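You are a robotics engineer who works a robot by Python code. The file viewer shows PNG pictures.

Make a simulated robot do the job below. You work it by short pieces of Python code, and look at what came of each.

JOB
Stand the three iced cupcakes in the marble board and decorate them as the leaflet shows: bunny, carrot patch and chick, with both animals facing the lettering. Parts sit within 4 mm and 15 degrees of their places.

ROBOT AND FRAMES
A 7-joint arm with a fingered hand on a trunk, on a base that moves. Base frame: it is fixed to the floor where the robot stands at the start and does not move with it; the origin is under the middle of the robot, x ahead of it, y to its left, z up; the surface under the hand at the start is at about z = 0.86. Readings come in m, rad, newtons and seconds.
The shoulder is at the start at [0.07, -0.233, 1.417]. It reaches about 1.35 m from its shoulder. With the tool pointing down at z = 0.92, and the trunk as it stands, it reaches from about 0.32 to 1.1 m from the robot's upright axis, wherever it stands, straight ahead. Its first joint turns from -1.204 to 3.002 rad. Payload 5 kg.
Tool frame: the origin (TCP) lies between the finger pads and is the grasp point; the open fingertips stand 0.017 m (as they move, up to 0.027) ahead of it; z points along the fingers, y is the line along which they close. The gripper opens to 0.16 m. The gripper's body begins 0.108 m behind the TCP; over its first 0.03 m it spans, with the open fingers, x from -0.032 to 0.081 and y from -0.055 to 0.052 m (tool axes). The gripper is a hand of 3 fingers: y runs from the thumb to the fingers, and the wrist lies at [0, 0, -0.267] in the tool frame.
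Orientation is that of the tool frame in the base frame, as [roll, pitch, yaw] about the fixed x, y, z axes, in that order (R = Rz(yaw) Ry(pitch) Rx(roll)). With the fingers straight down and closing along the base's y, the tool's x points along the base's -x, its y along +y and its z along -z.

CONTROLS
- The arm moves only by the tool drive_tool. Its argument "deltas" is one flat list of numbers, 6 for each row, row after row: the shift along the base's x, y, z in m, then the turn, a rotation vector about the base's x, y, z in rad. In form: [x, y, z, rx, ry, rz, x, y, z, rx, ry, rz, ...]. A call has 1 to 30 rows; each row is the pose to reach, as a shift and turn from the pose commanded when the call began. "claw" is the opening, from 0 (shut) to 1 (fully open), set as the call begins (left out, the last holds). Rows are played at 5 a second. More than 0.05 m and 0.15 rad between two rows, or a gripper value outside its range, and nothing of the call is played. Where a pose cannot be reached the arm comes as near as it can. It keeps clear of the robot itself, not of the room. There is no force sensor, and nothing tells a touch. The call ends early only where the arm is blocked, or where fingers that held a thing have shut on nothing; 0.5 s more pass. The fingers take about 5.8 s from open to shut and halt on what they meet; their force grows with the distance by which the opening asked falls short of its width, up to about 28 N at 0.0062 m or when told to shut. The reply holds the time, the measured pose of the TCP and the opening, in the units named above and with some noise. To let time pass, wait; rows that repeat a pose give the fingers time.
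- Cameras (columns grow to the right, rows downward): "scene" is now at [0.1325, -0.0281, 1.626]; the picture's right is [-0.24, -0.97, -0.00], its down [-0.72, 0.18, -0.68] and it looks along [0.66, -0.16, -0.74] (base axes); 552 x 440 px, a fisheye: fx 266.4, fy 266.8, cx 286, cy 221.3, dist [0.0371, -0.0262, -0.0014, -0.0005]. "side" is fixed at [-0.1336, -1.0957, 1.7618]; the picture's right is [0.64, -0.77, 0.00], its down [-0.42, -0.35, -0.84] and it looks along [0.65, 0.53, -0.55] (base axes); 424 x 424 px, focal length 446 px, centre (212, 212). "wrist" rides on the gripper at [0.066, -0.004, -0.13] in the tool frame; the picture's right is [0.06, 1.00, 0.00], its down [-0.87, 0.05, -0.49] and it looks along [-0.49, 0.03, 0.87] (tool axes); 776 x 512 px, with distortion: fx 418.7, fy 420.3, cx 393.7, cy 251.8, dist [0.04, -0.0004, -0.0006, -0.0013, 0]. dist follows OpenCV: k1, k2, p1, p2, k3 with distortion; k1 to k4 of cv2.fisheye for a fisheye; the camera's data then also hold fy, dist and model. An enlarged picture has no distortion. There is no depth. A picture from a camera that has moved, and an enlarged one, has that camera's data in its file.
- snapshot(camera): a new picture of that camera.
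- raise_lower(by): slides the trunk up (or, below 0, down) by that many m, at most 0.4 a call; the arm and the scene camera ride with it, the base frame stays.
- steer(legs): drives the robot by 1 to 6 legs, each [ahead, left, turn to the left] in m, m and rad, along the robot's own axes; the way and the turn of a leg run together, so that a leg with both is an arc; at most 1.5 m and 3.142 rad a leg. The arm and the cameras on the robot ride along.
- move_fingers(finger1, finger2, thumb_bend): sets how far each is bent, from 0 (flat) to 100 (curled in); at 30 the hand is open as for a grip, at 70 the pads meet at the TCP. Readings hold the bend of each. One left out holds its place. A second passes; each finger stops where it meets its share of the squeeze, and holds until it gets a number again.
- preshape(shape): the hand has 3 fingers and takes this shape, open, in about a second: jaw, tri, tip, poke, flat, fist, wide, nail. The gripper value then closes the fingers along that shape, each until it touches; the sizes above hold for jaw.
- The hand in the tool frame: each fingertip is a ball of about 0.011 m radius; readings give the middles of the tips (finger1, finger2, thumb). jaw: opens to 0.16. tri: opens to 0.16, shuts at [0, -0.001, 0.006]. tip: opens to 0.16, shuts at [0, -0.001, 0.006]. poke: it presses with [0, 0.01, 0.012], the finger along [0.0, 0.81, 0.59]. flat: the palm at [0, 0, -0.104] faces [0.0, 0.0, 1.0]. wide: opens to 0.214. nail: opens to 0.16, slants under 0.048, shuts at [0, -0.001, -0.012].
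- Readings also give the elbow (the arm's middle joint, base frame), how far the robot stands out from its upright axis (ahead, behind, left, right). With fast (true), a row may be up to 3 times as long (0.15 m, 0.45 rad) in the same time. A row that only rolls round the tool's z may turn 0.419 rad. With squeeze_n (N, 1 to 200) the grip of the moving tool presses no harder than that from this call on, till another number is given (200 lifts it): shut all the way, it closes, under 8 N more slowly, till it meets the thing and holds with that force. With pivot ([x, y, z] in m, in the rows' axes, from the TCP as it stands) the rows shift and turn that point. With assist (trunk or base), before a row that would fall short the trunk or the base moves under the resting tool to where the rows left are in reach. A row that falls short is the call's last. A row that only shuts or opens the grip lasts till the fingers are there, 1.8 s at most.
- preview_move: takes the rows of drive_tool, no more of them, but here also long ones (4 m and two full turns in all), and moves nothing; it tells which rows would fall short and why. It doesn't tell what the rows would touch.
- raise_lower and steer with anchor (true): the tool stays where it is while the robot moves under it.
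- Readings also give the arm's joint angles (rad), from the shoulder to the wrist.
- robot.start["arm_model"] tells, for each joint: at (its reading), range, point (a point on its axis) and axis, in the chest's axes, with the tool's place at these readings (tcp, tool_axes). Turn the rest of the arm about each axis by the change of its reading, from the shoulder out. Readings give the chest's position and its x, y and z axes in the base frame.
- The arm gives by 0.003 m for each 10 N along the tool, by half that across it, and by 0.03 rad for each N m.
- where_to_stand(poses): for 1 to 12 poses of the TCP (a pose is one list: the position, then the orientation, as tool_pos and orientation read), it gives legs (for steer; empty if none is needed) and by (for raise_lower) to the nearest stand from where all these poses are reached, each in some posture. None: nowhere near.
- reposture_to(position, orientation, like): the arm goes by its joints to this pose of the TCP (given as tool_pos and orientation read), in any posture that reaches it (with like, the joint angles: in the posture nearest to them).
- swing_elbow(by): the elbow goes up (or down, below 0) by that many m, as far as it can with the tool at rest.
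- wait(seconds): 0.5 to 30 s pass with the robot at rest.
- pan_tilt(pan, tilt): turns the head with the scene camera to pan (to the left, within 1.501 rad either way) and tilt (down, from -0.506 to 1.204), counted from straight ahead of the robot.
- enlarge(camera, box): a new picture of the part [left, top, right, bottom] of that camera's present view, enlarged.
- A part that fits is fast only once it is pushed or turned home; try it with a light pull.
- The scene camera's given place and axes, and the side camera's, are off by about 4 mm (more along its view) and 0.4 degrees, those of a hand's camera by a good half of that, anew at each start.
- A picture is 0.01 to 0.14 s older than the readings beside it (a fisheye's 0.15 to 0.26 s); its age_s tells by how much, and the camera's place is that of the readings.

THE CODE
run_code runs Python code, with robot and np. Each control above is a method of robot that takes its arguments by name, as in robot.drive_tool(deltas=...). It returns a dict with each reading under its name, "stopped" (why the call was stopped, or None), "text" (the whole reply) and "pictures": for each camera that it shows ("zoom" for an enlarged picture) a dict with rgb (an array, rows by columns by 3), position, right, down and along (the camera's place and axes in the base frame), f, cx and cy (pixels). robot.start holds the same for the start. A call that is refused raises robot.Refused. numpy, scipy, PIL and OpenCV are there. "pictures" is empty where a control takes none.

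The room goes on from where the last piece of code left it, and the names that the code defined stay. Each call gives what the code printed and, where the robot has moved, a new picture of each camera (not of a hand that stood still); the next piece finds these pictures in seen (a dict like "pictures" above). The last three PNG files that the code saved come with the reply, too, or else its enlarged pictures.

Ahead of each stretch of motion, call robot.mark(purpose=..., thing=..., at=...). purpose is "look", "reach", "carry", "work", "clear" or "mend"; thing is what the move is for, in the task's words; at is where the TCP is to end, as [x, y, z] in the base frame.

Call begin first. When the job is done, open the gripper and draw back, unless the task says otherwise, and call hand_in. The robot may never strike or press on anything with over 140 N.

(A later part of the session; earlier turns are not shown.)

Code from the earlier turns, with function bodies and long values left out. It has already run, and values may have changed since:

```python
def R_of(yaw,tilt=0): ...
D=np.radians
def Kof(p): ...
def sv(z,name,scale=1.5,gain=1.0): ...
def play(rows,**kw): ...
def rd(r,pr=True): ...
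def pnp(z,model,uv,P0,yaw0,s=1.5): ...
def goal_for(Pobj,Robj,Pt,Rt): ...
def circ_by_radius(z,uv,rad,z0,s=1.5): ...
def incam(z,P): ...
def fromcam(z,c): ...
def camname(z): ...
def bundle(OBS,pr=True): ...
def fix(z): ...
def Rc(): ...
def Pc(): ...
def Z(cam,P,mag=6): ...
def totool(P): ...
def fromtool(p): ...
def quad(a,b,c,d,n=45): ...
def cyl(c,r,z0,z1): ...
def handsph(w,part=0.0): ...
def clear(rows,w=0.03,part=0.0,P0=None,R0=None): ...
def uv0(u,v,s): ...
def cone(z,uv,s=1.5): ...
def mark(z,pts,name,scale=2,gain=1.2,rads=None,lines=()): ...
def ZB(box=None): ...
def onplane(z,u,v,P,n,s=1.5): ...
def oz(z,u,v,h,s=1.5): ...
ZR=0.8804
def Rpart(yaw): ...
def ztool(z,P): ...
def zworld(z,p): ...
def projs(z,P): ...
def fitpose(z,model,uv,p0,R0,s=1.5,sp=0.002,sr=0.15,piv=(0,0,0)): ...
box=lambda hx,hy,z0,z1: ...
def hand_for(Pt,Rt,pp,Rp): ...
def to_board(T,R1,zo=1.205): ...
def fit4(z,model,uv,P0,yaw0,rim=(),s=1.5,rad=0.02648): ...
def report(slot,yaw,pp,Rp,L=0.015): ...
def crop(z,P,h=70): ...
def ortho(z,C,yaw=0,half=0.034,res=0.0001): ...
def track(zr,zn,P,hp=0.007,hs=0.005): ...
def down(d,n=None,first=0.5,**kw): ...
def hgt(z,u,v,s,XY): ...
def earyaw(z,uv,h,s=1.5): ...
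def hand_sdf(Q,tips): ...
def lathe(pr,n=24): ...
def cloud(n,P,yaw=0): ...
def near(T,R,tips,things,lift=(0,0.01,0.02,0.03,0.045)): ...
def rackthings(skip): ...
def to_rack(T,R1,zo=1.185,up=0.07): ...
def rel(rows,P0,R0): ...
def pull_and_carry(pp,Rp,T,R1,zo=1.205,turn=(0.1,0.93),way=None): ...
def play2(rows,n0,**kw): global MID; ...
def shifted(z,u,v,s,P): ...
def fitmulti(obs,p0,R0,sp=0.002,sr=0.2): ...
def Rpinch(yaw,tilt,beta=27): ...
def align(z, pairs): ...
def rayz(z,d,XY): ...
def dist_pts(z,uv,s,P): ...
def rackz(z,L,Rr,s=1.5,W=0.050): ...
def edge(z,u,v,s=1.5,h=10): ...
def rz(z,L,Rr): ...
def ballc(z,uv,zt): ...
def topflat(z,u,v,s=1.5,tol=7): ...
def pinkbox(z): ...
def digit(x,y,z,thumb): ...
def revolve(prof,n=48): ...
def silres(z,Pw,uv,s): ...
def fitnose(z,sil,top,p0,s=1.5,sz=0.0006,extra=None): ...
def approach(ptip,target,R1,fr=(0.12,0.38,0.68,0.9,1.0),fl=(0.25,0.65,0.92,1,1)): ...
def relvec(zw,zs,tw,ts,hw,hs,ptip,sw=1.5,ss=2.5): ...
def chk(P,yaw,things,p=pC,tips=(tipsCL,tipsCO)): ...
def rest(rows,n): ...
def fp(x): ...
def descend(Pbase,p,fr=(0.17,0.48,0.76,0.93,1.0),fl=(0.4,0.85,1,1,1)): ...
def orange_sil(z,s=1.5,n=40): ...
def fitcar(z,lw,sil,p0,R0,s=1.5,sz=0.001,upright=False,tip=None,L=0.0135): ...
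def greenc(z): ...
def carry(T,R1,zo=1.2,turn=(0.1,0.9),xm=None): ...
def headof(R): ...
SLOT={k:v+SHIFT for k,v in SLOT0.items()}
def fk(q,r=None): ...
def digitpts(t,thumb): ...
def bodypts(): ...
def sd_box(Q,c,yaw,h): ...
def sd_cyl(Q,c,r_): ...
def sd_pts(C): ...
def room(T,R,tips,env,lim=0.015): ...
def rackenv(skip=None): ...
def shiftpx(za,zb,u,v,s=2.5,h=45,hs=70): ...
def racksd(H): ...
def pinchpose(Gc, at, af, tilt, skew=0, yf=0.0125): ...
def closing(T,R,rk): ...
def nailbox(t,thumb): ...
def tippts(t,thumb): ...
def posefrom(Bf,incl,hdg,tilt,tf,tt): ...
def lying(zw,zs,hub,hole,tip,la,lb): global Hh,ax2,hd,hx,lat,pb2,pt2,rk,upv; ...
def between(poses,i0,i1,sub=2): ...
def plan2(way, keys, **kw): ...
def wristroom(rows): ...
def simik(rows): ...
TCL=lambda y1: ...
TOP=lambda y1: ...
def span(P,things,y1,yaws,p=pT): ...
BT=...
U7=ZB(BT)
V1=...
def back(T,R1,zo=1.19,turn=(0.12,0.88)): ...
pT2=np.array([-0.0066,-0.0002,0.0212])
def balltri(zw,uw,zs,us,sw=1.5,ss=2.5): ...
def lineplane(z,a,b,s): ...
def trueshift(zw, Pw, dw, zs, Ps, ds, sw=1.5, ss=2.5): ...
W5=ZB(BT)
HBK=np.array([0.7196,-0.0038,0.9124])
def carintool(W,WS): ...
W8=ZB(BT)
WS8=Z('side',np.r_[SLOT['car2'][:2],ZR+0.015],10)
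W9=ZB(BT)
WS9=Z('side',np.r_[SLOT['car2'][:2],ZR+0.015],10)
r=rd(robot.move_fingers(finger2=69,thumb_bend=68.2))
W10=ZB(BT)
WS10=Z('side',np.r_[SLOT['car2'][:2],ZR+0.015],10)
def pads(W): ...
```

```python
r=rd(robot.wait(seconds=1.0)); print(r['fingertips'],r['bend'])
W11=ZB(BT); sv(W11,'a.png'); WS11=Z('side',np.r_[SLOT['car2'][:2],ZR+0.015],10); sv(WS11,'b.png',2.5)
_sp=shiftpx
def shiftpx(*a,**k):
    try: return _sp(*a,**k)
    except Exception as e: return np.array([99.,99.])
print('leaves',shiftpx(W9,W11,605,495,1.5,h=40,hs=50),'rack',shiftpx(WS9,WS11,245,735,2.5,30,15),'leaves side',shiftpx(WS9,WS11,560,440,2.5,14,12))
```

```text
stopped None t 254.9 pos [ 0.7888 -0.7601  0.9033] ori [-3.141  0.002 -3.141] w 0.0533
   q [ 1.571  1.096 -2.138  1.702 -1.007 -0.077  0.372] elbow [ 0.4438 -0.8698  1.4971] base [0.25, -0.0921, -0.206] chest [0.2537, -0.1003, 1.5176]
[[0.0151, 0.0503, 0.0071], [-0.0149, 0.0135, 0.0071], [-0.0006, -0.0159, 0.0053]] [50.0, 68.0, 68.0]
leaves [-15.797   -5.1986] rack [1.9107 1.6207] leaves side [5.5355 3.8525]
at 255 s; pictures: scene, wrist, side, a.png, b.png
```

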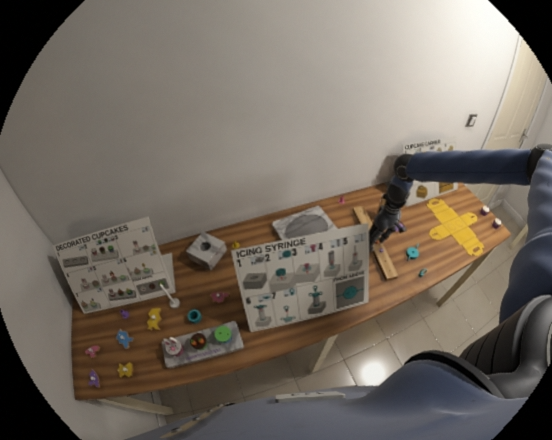

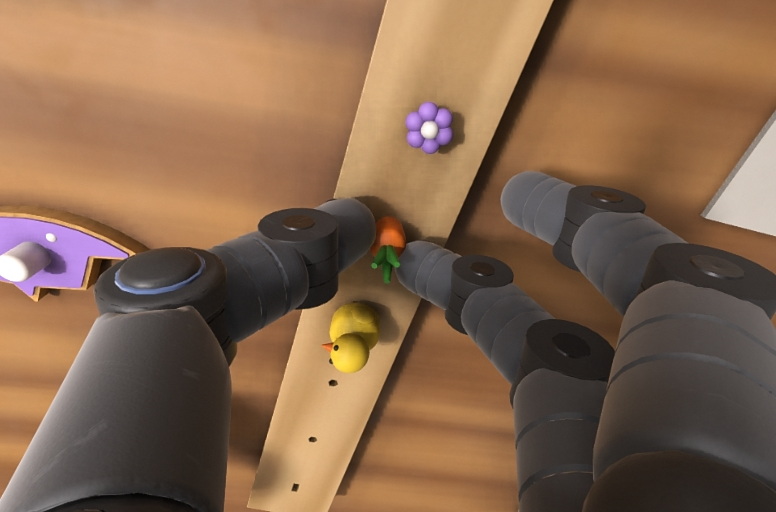

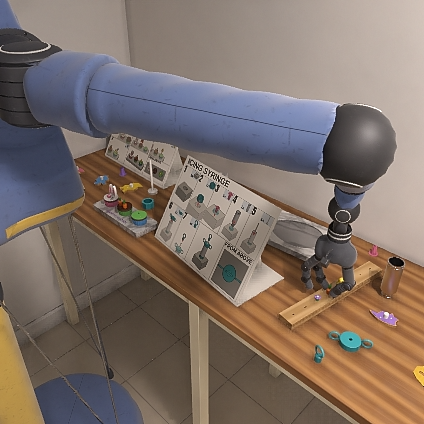

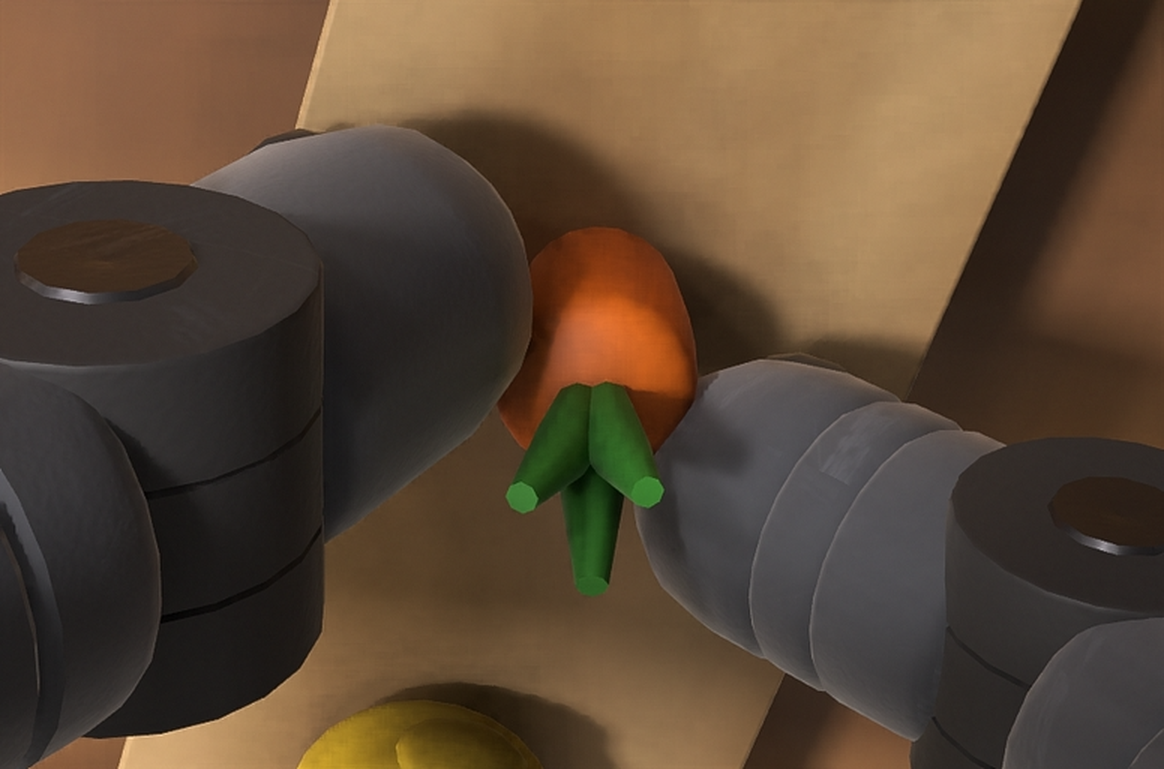

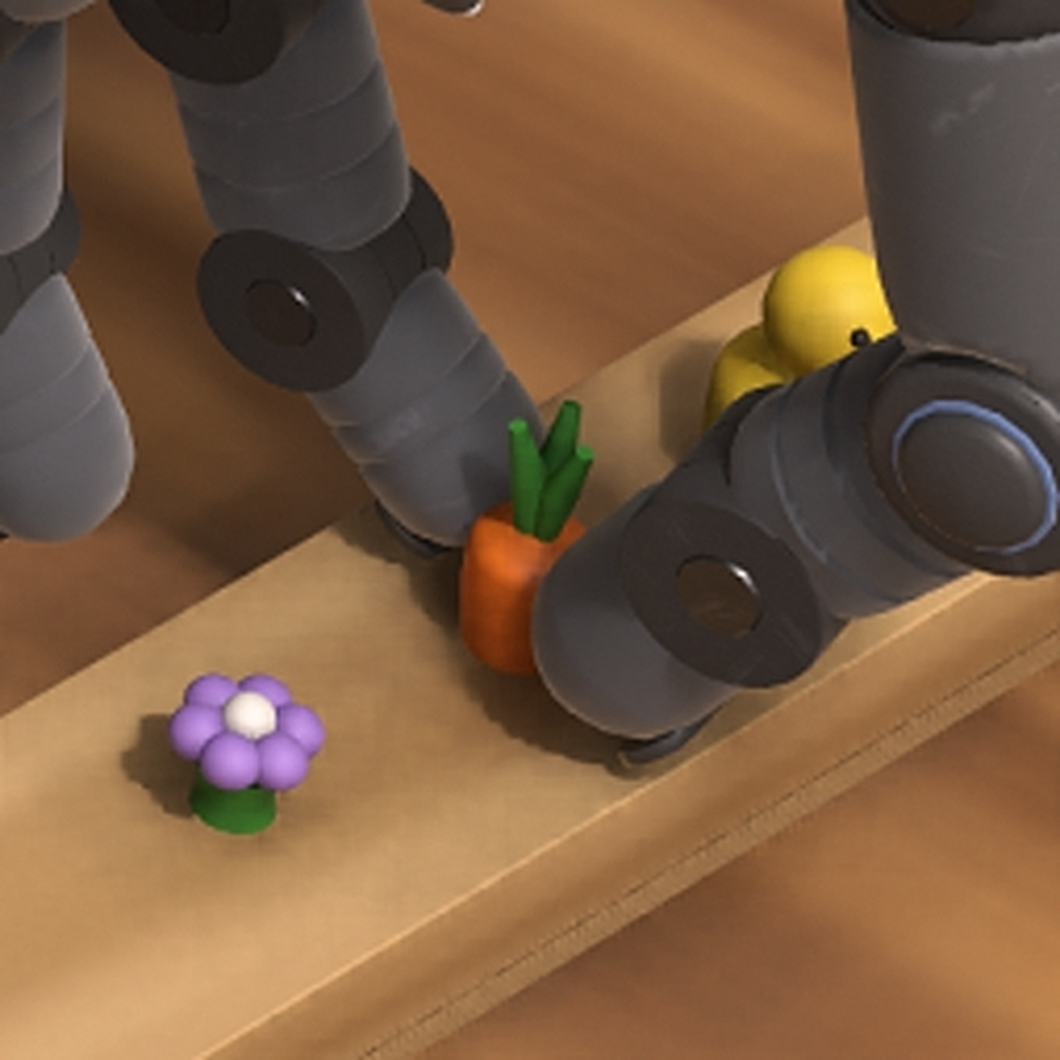

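```python
robot.mark(purpose='carry',thing='carrot',at=list(map(float,HBK-R_of(D(20)).apply(pT2))))
play([[0,0,0.0015,0,0,0],[0,0,0.0055,0,0,0]])
W12=ZB(BT); sv(W12,'a.png'); WS12=Z('side',np.r_[SLOT['car2'][:2],ZR+0.015],10); sv(WS12,'b.png',2.5)
print('leaves',shiftpx(W11,W12,590,490,1.5,h=40,hs=50),'rack',shiftpx(WS11,WS12,245,735,2.5,30,15),Pc())
```

```text
stopped None t 255.8 pos [ 0.7896 -0.7611  0.909 ] ori [-3.139  0.002 -3.141] w 0.0531
   q [ 1.578  1.1   -2.135  1.705 -1.016 -0.077  0.375] elbow [ 0.4437 -0.8699  1.5002] base [0.25, -0.0921, -0.206] chest [0.2536, -0.1004, 1.5176]
   tips [[0.0151, 0.0503, 0.0071], [-0.0148, 0.0119, 0.0063], [-0.0006, -0.0159, 0.0053]] bend [50.0, 69.0, 68.0]
leaves [  9.2483 -57.7493] rack [0.0525 0.0644] [ 0.7885 -0.7617  0.9085]
at 256 s; pictures: scene, wrist, side, a.png, b.png
```

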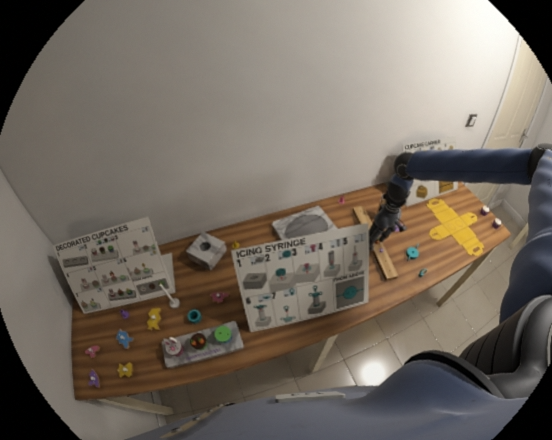

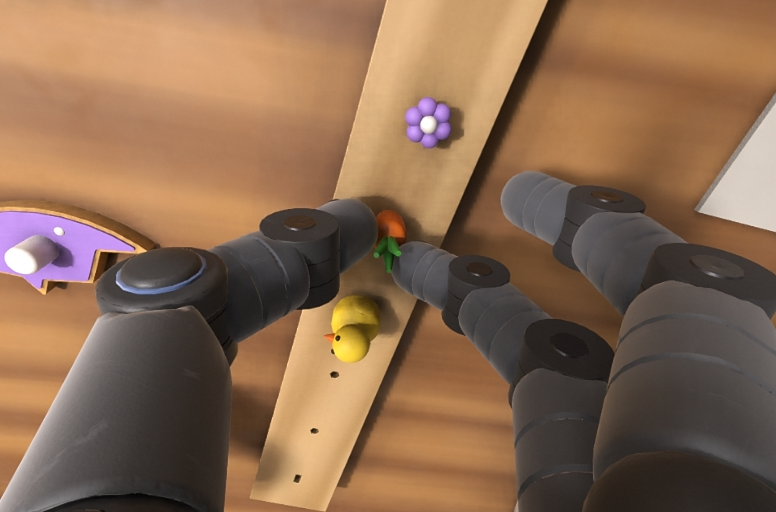

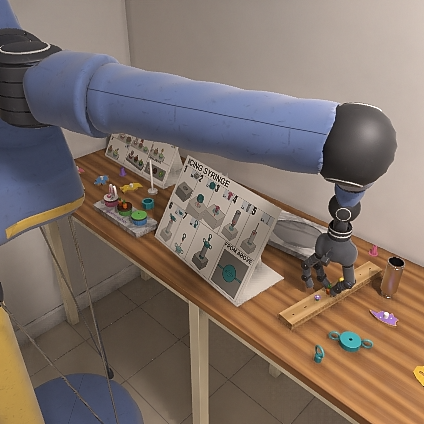

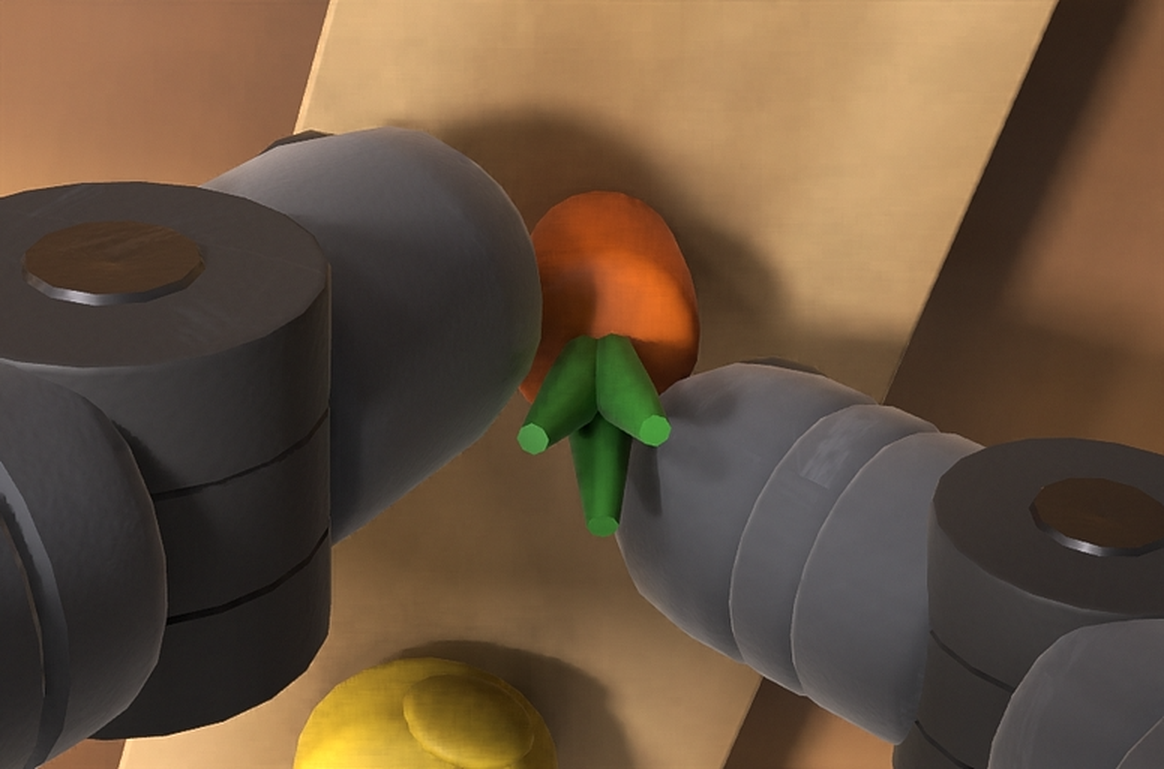

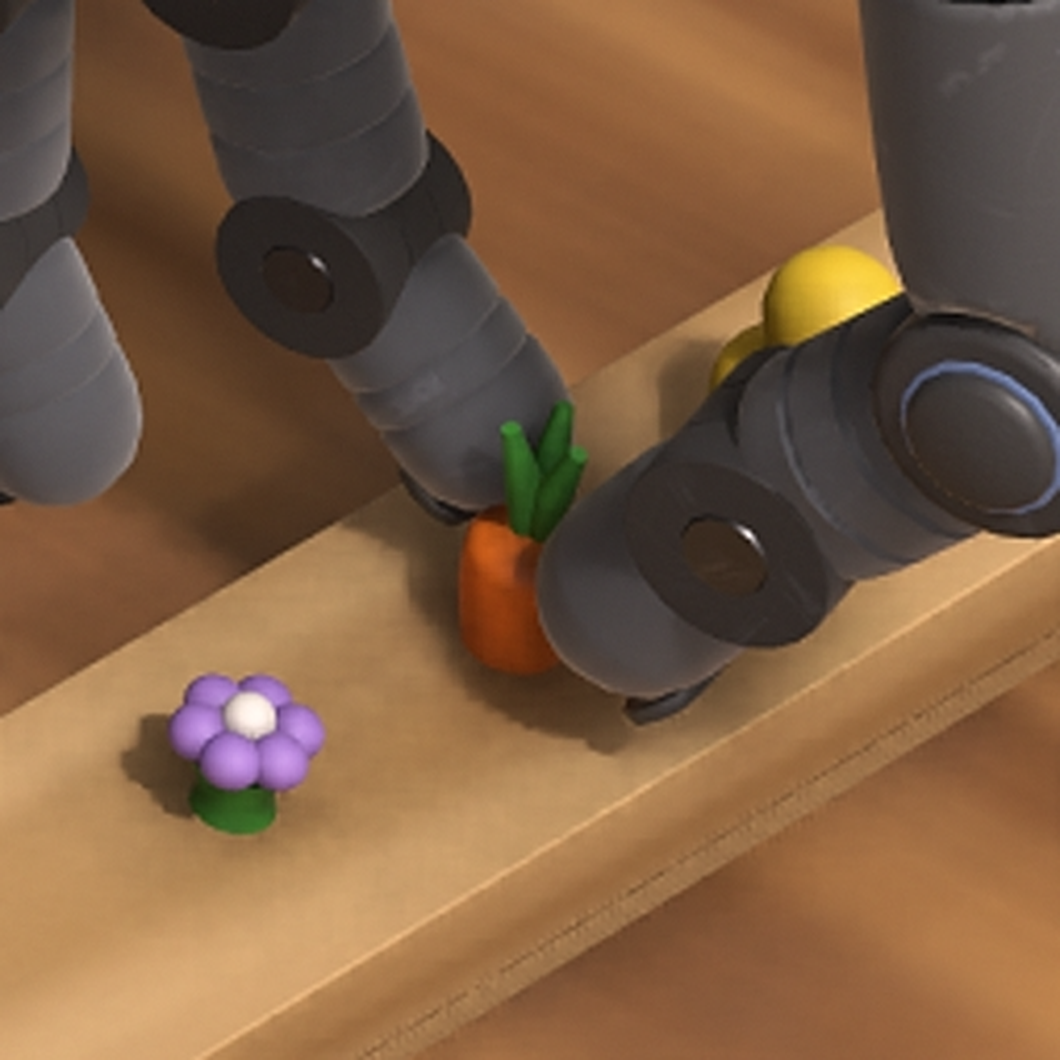

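```python
robot.mark(purpose='mend',thing='carrot',at=list(map(float,Pc()-[0,0,0.0062])))
r=rd(robot.move_fingers(finger2=67,thumb_bend=66.5)); print(r['fingertips'],r['bend'])
W13=ZB(BT); WS13=Z('side',np.r_[SLOT['car2'][:2],ZR+0.015],10); q=carintool(W13,WS13)
d=Rc().apply(q-np.array([-0.0066,0.0,0.0209])); print(d)
assert np.linalg.norm(d[:2])<0.002 and -0.008<d[2]<-0.004
# on the last way down the hand ran on by (-0.9, +0.7, -0.9) mm
d=d+np.array([0.0006,-0.0005,0.0007])
play([np.r_[d*[0.7,0.7,0.4],0,0,0],np.r_[d*[1,1,0.85],0,0,0],np.r_[d,0,0,0]])
W14=ZB(BT); sv(W14,'a.png'); WS14=Z('side',np.r_[SLOT['car2'][:2],ZR+0.015],10); sv(WS14,'b.png',2.5)
q=carintool(W14,WS14); print(Pc())
```

```text
stopped None t 256.7 pos [ 0.7897 -0.761   0.9089] ori [-3.139  0.002 -3.141] w 0.0566
   q [ 1.578  1.1   -2.135  1.705 -1.016 -0.077  0.375] elbow [ 0.4437 -0.8699  1.5002] base [0.25, -0.0921, -0.206] chest [0.2537, -0.1005, 1.5176]
[[0.0151, 0.0503, 0.0071], [-0.0147, 0.0159, 0.0067], [-0.0006, -0.0198, 0.0047]] [50.0, 67.0, 67.0]
[  1.7306 -21.8487] [  5.6668 -28.9982] [ 1.1267 -0.8898 -2.2088  0.5292] carrot in tool [-5.7352 -0.2874 26.0221]
[-0.0009 -0.0003 -0.0051]
stopped None t 257.6 pos [ 0.7888 -0.7611  0.9047] ori [-3.139  0.    -3.141] w 0.0566
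   q [ 1.571  1.098 -2.135  1.702 -1.011 -0.077  0.372] elbow [ 0.4443 -0.8693  1.4988] base [0.25, -0.0921, -0.206] chest [0.2538, -0.1006, 1.5176]
   tips [[0.0151, 0.0503, 0.0071], [-0.0147, 0.0159, 0.0067], [-0.0006, -0.0198, 0.0047]] bend [50.0, 67.0, 67.0]
[10.4619 12.5648] [ 2.7387 -2.5925] [ 1.1212 -0.9153 -2.2431  0.5777] carrot in tool [-6.9863  0.4092 23.3092]
[ 0.7887 -0.7611  0.9046]
at 258 s; pictures: scene, wrist, side, a.png, b.png
```

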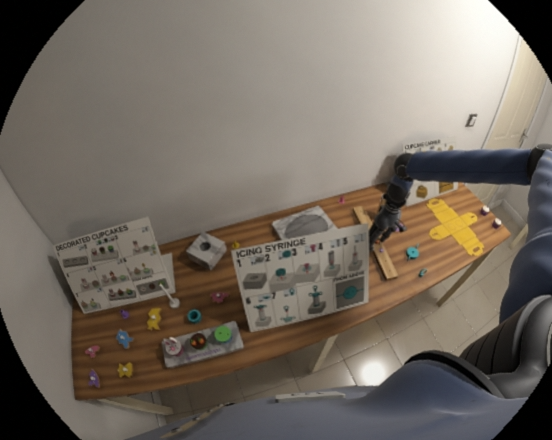

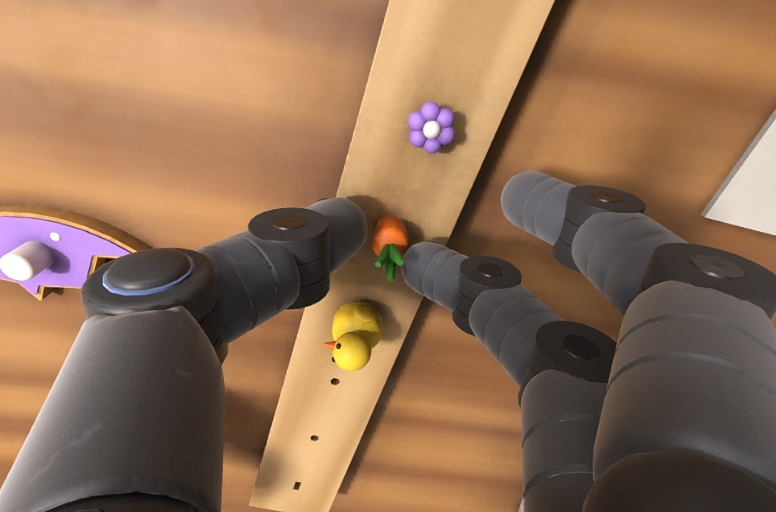

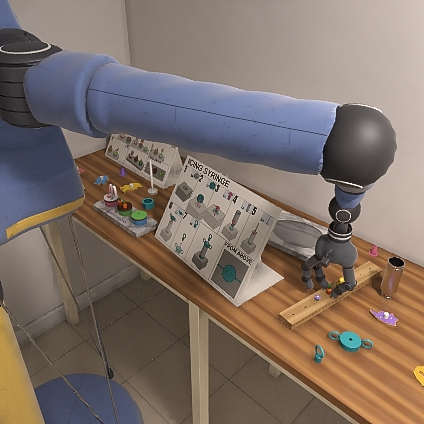

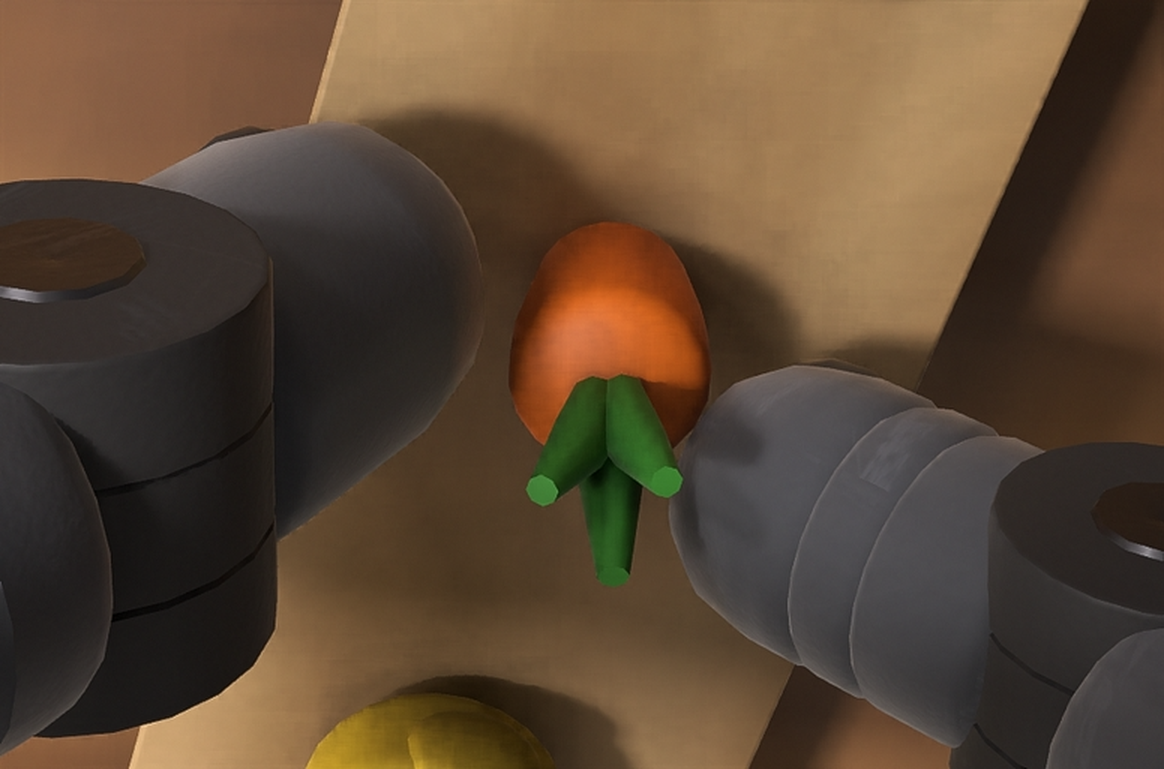

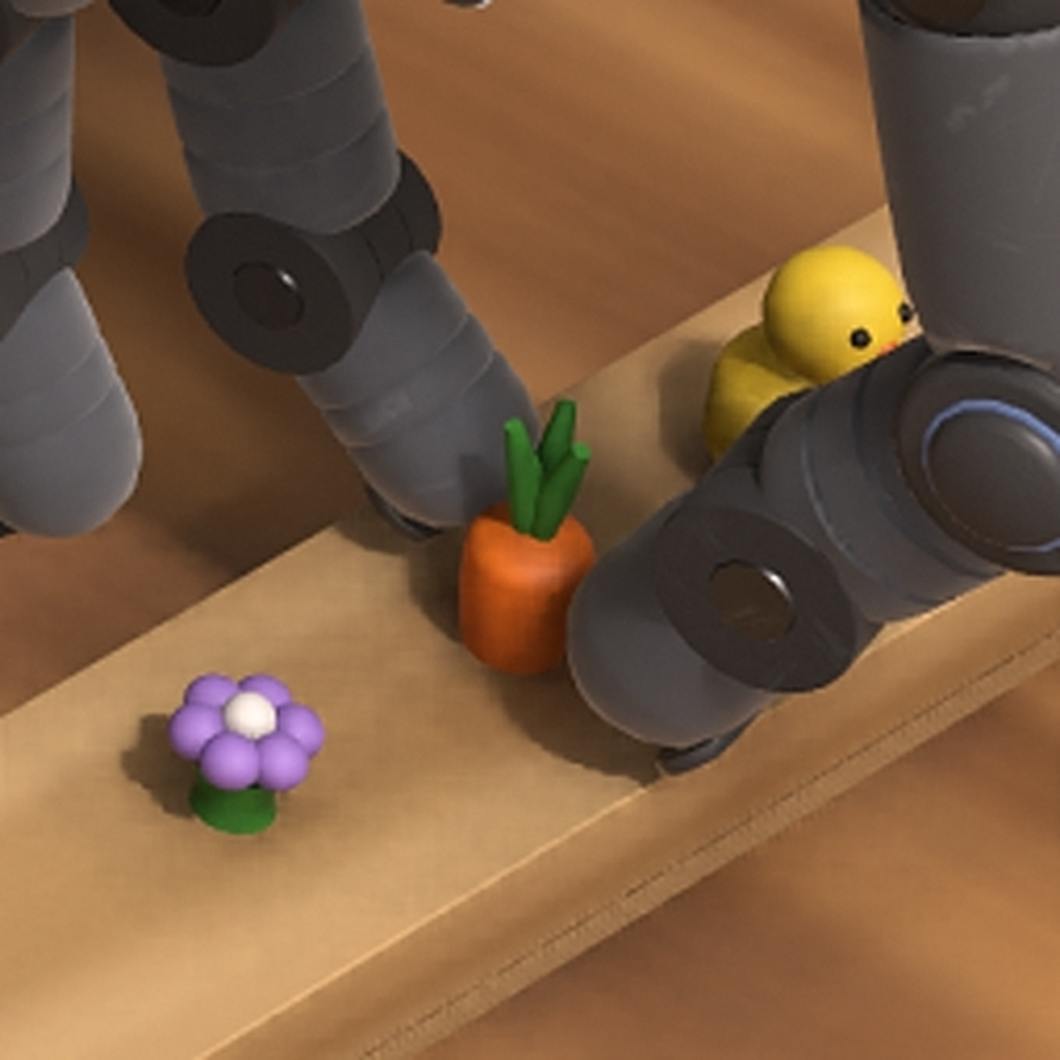

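```python
play([[0.0003,0.0001,-0.0016,0,0,0],[0.0003,0.0001,-0.0023,0,0,0]])
W15=ZB(BT); sv(W15,'a.png'); WS15=Z('side',np.r_[SLOT['car2'][:2],ZR+0.015],10); sv(WS15,'b.png',2.5)
q=carintool(W15,WS15); print(Pc())
```

```text
stopped None t 258.3 pos [ 0.7894 -0.7605  0.9033] ori [-3.141  0.    -3.141] w 0.0566
   q [ 1.569  1.096 -2.135  1.698 -1.009 -0.077  0.372] elbow [ 0.4468 -0.8702  1.4948] base [0.25, -0.0921, -0.206] chest [0.2538, -0.1005, 1.5176]
   tips [[0.0151, 0.0503, 0.0071], [-0.0147, 0.0159, 0.0067], [-0.0006, -0.0198, 0.0047]] bend [50.0, 67.0, 67.0]
[ 7.8873 19.0083] [0.4602 5.8424] [ 0.9133 -0.7564 -1.8549  0.4924] carrot in tool [-6.6458  0.205  21.6766]
[ 0.7891 -0.761   0.9029]
at 258 s; pictures: scene, wrist, side, a.png, b.png
```

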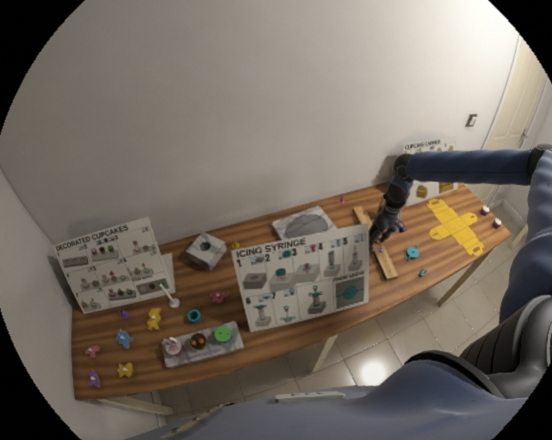

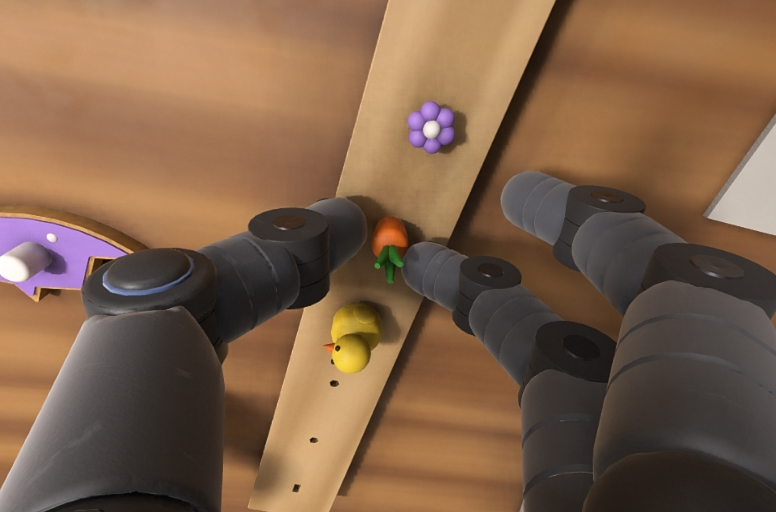

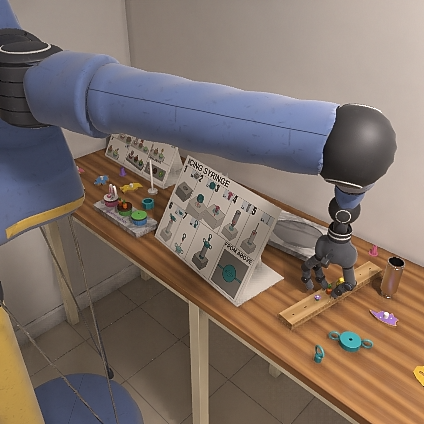

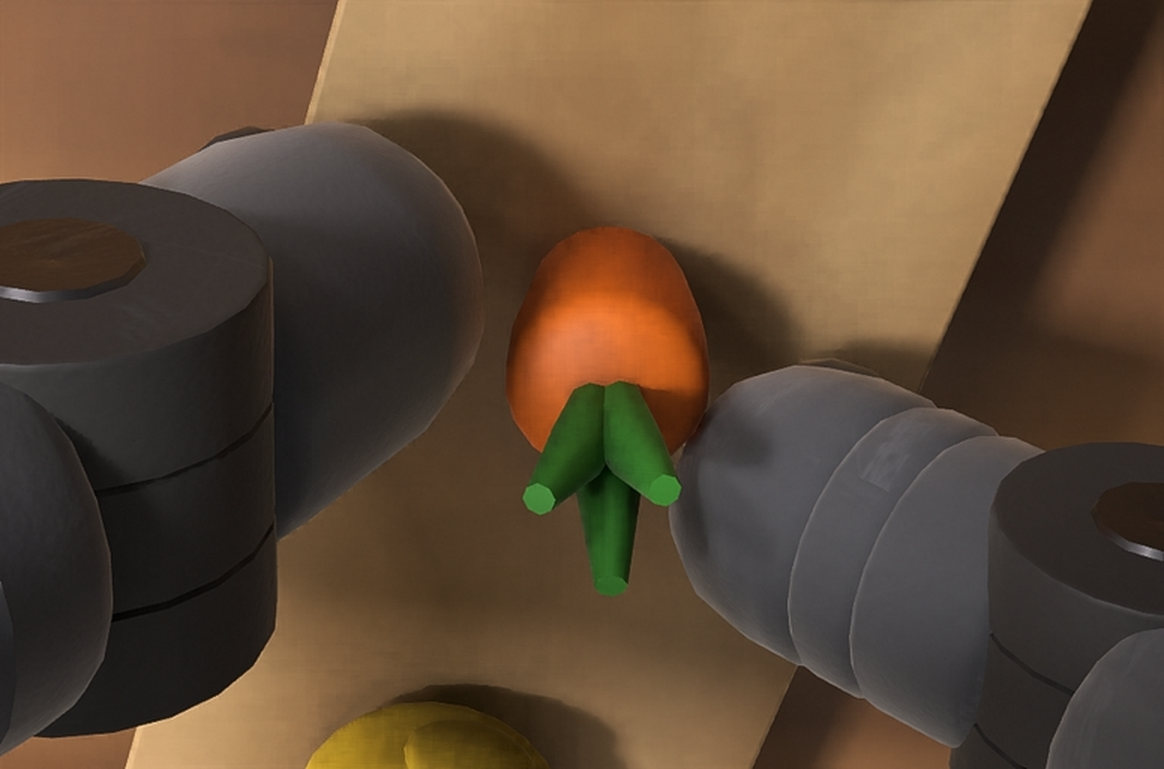

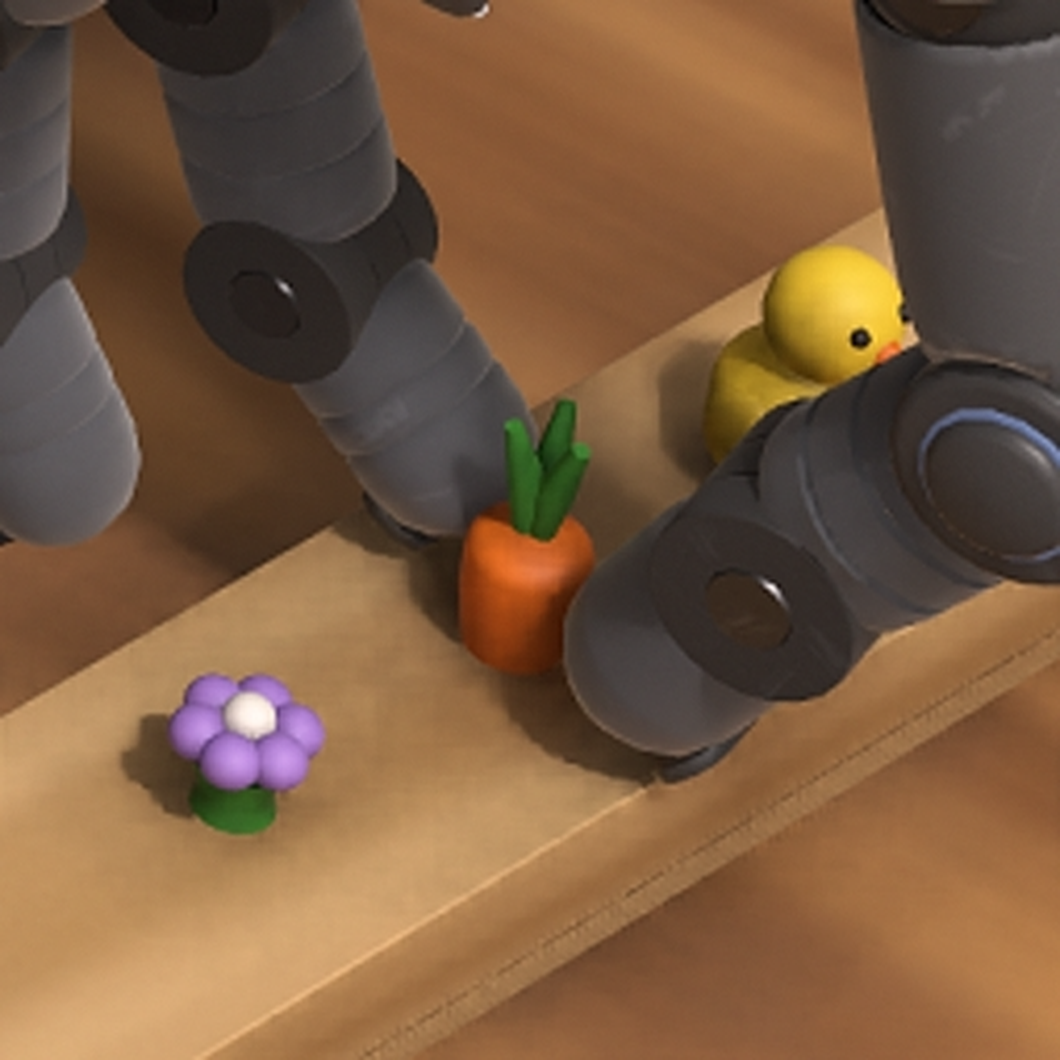

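```python
play([[0.0001,0.0,-0.0013,0,0,0]])
W16=ZB(BT); WS16=Z('side',np.r_[SLOT['car2'][:2],ZR+0.015],10)
q=carintool(W16,WS16); print(Pc())
if abs(q[0]+0.0066)<0.0009 and abs(q[1])<0.0008 and 0.0197<q[2]<0.0212:
    k=(q[1]-0.0002)/0.0025
    r=rd(robot.move_fingers(finger2=round(68.2-k,1),thumb_bend=round(69.0+k,1))); print(r['fingertips'],r['bend'])
W17=ZB(BT); sv(W17,'a.png'); WS17=Z('side',np.r_[SLOT['car2'][:2],ZR+0.015],10); sv(WS17,'b.png',2.5)
print('leaves',shiftpx(W16,W17,605,500,1.5,h=40,hs=50),'rack',shiftpx(WS15,WS17,245,735,2.5,30,15),'leaves side',shiftpx(WS15,WS17,560,440,2.5,14,12))
```

```text
stopped None t 258.6 pos [ 0.7877 -0.7601  0.9013] ori [-3.141  0.    -3.141] w 0.0566
   q [ 1.567  1.096 -2.135  1.698 -1.007 -0.079  0.372] elbow [ 0.4505 -0.8702  1.4974] base [0.25, -0.0921, -0.206] chest [0.2537, -0.1005, 1.5176]
   tips [[0.0151, 0.0503, 0.0071], [-0.0147, 0.0159, 0.0067], [-0.0006, -0.0198, 0.0047]] bend [50.0, 67.0, 67.0]
[ 4.762  22.5971] [-1.9307 11.9254] [ 0.5624 -0.4712 -1.1569  0.3146] carrot in tool [-6.2436 -0.047  20.3461]
[ 0.7889 -0.7616  0.9019]
stopped None t 259.9 pos [ 0.7878 -0.7604  0.9013] ori [-3.139  0.    -3.141] w 0.0524
   q [ 1.567  1.096 -2.135  1.698 -1.007 -0.079  0.372] elbow [ 0.4505 -0.8702  1.4974] base [0.25, -0.0921, -0.206] chest [0.2537, -0.1006, 1.5176]
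[[0.0151, 0.0503, 0.0071], [-0.0155, 0.0157, 0.0063], [0.0002, -0.0145, 0.0038]] [50.0, 68.0, 67.0]
leaves [10.0804  0.6789] rack [-0.0413  0.018 ] leaves side [-2.9509 -3.718 ]
at 260 s; pictures: scene, wrist, side, a.png, b.png
```

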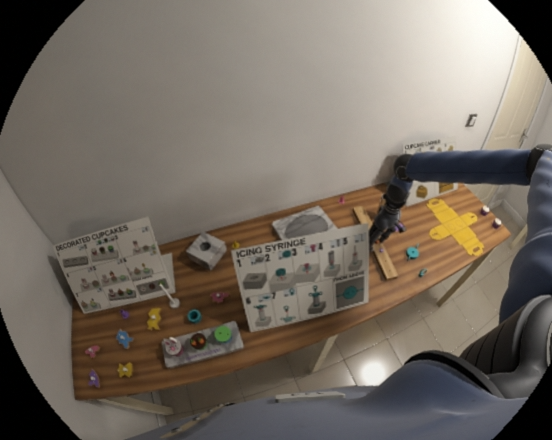

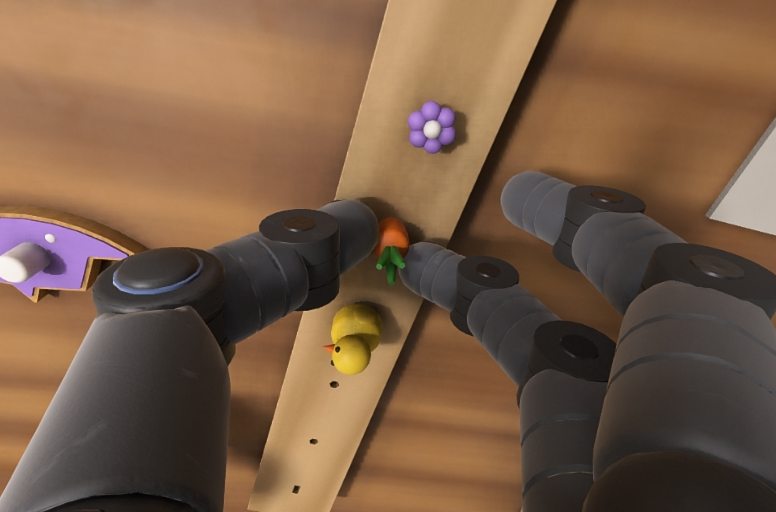

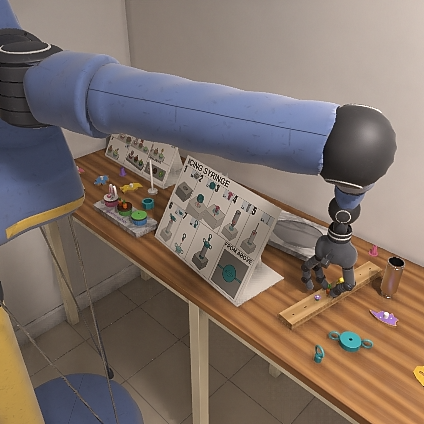

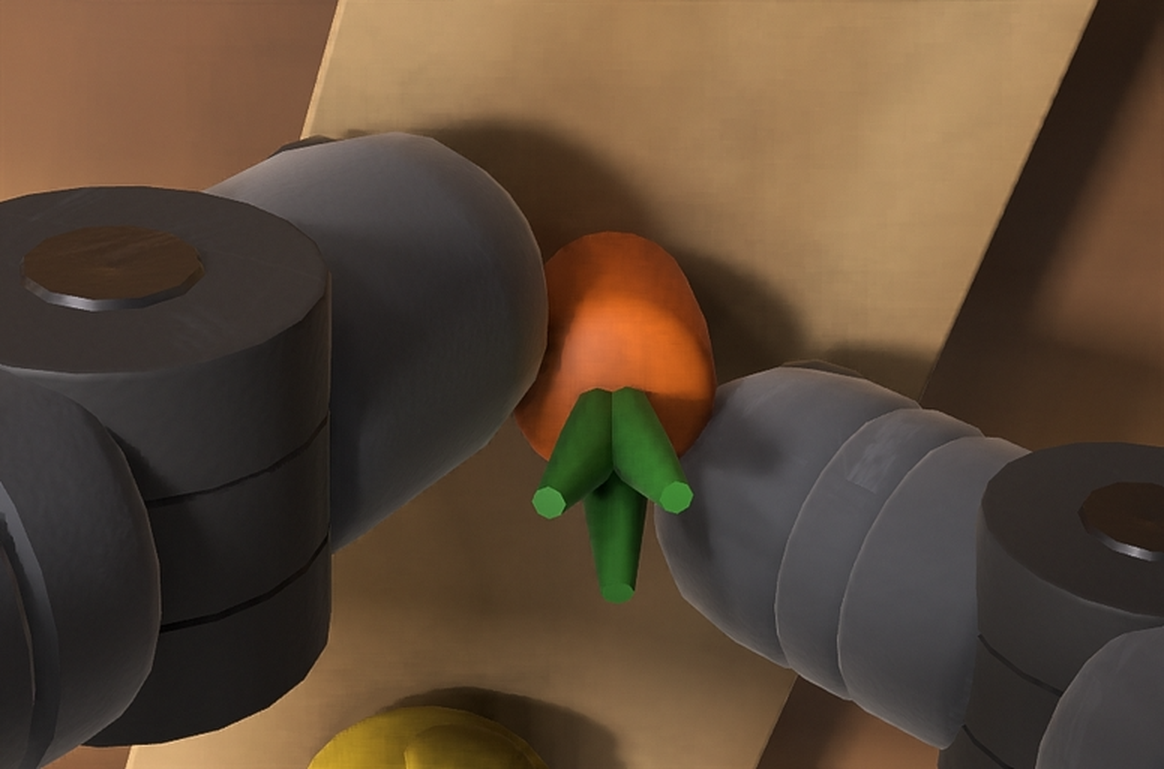

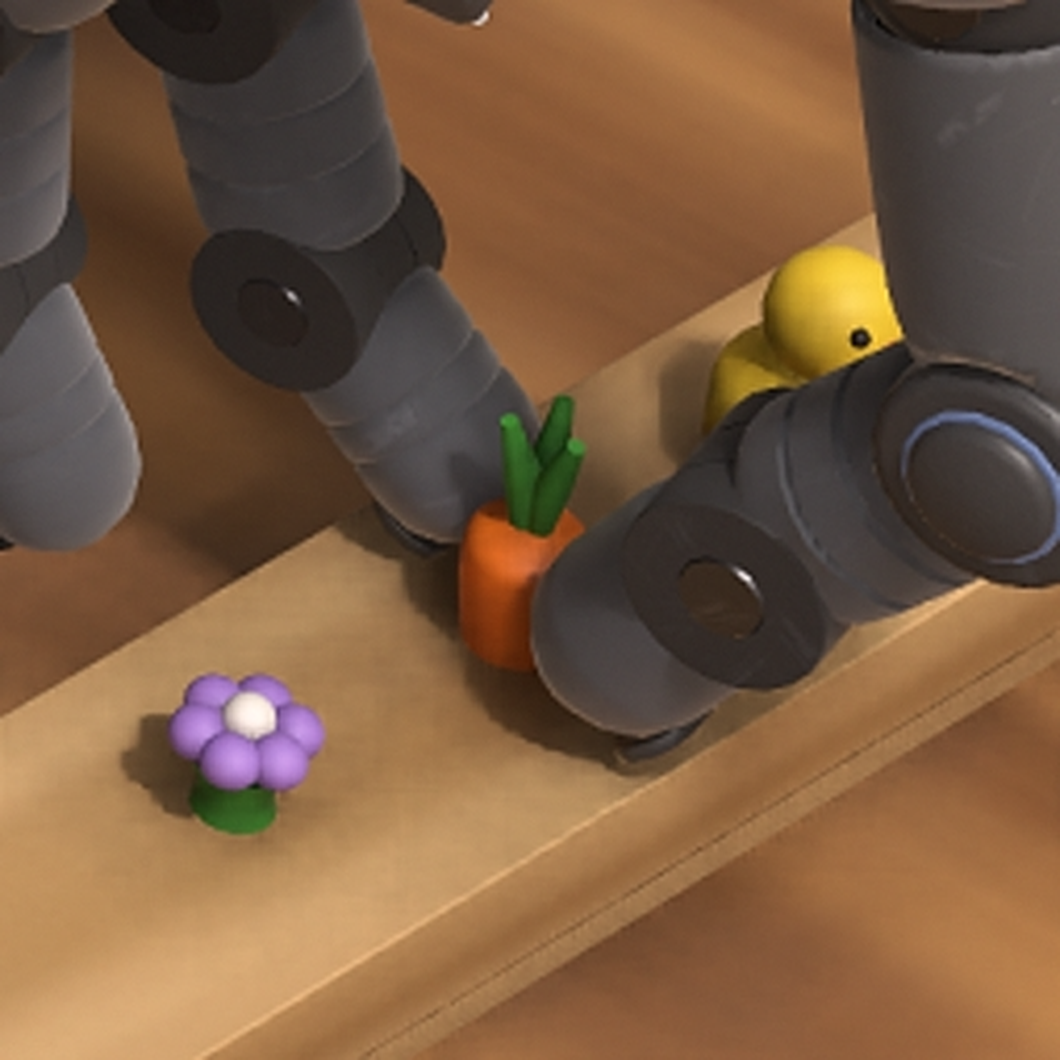

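```python
robot.mark(purpose='carry',thing='carrot',at=list(map(float,HBK-R_of(D(20)).apply(pT2))))
play([[0,0,0.0005,0,0,0],[0,0,0.0015,0,0,0],[0,0,0.003,0,0,0],[0,0,0.0058,0,0,0]])
W18=ZB(BT); sv(W18,'a.png'); WS18=Z('side',np.r_[SLOT['car2'][:2],ZR+0.015],10); sv(WS18,'b.png',2.5)
print('leaves',shiftpx(W17,W18,612,495,1.5,h=40,hs=50),'rack',shiftpx(WS15,WS18,245,735,2.5,30,15),Pc())
```

```text
stopped None t 261.0 pos [ 0.7892 -0.7611  0.9063] ori [-3.139  0.002 -3.141] w 0.0518
   q [ 1.573  1.1   -2.131  1.703 -1.016 -0.077  0.372] elbow [ 0.4435 -0.8742  1.4976] base [0.25, -0.0921, -0.206] chest [0.2536, -0.1005, 1.5176]
   tips [[0.0151, 0.0503, 0.0071], [-0.0155, 0.0155, 0.0066], [-0.0004, -0.015, 0.0047]] bend [50.0, 68.0, 68.0]
leaves [  5.4396 -16.8447] rack [-0.0944  0.0015] [ 0.7884 -0.7603  0.9073]
at 261 s; pictures: scene, wrist, side, a.png, b.png
```

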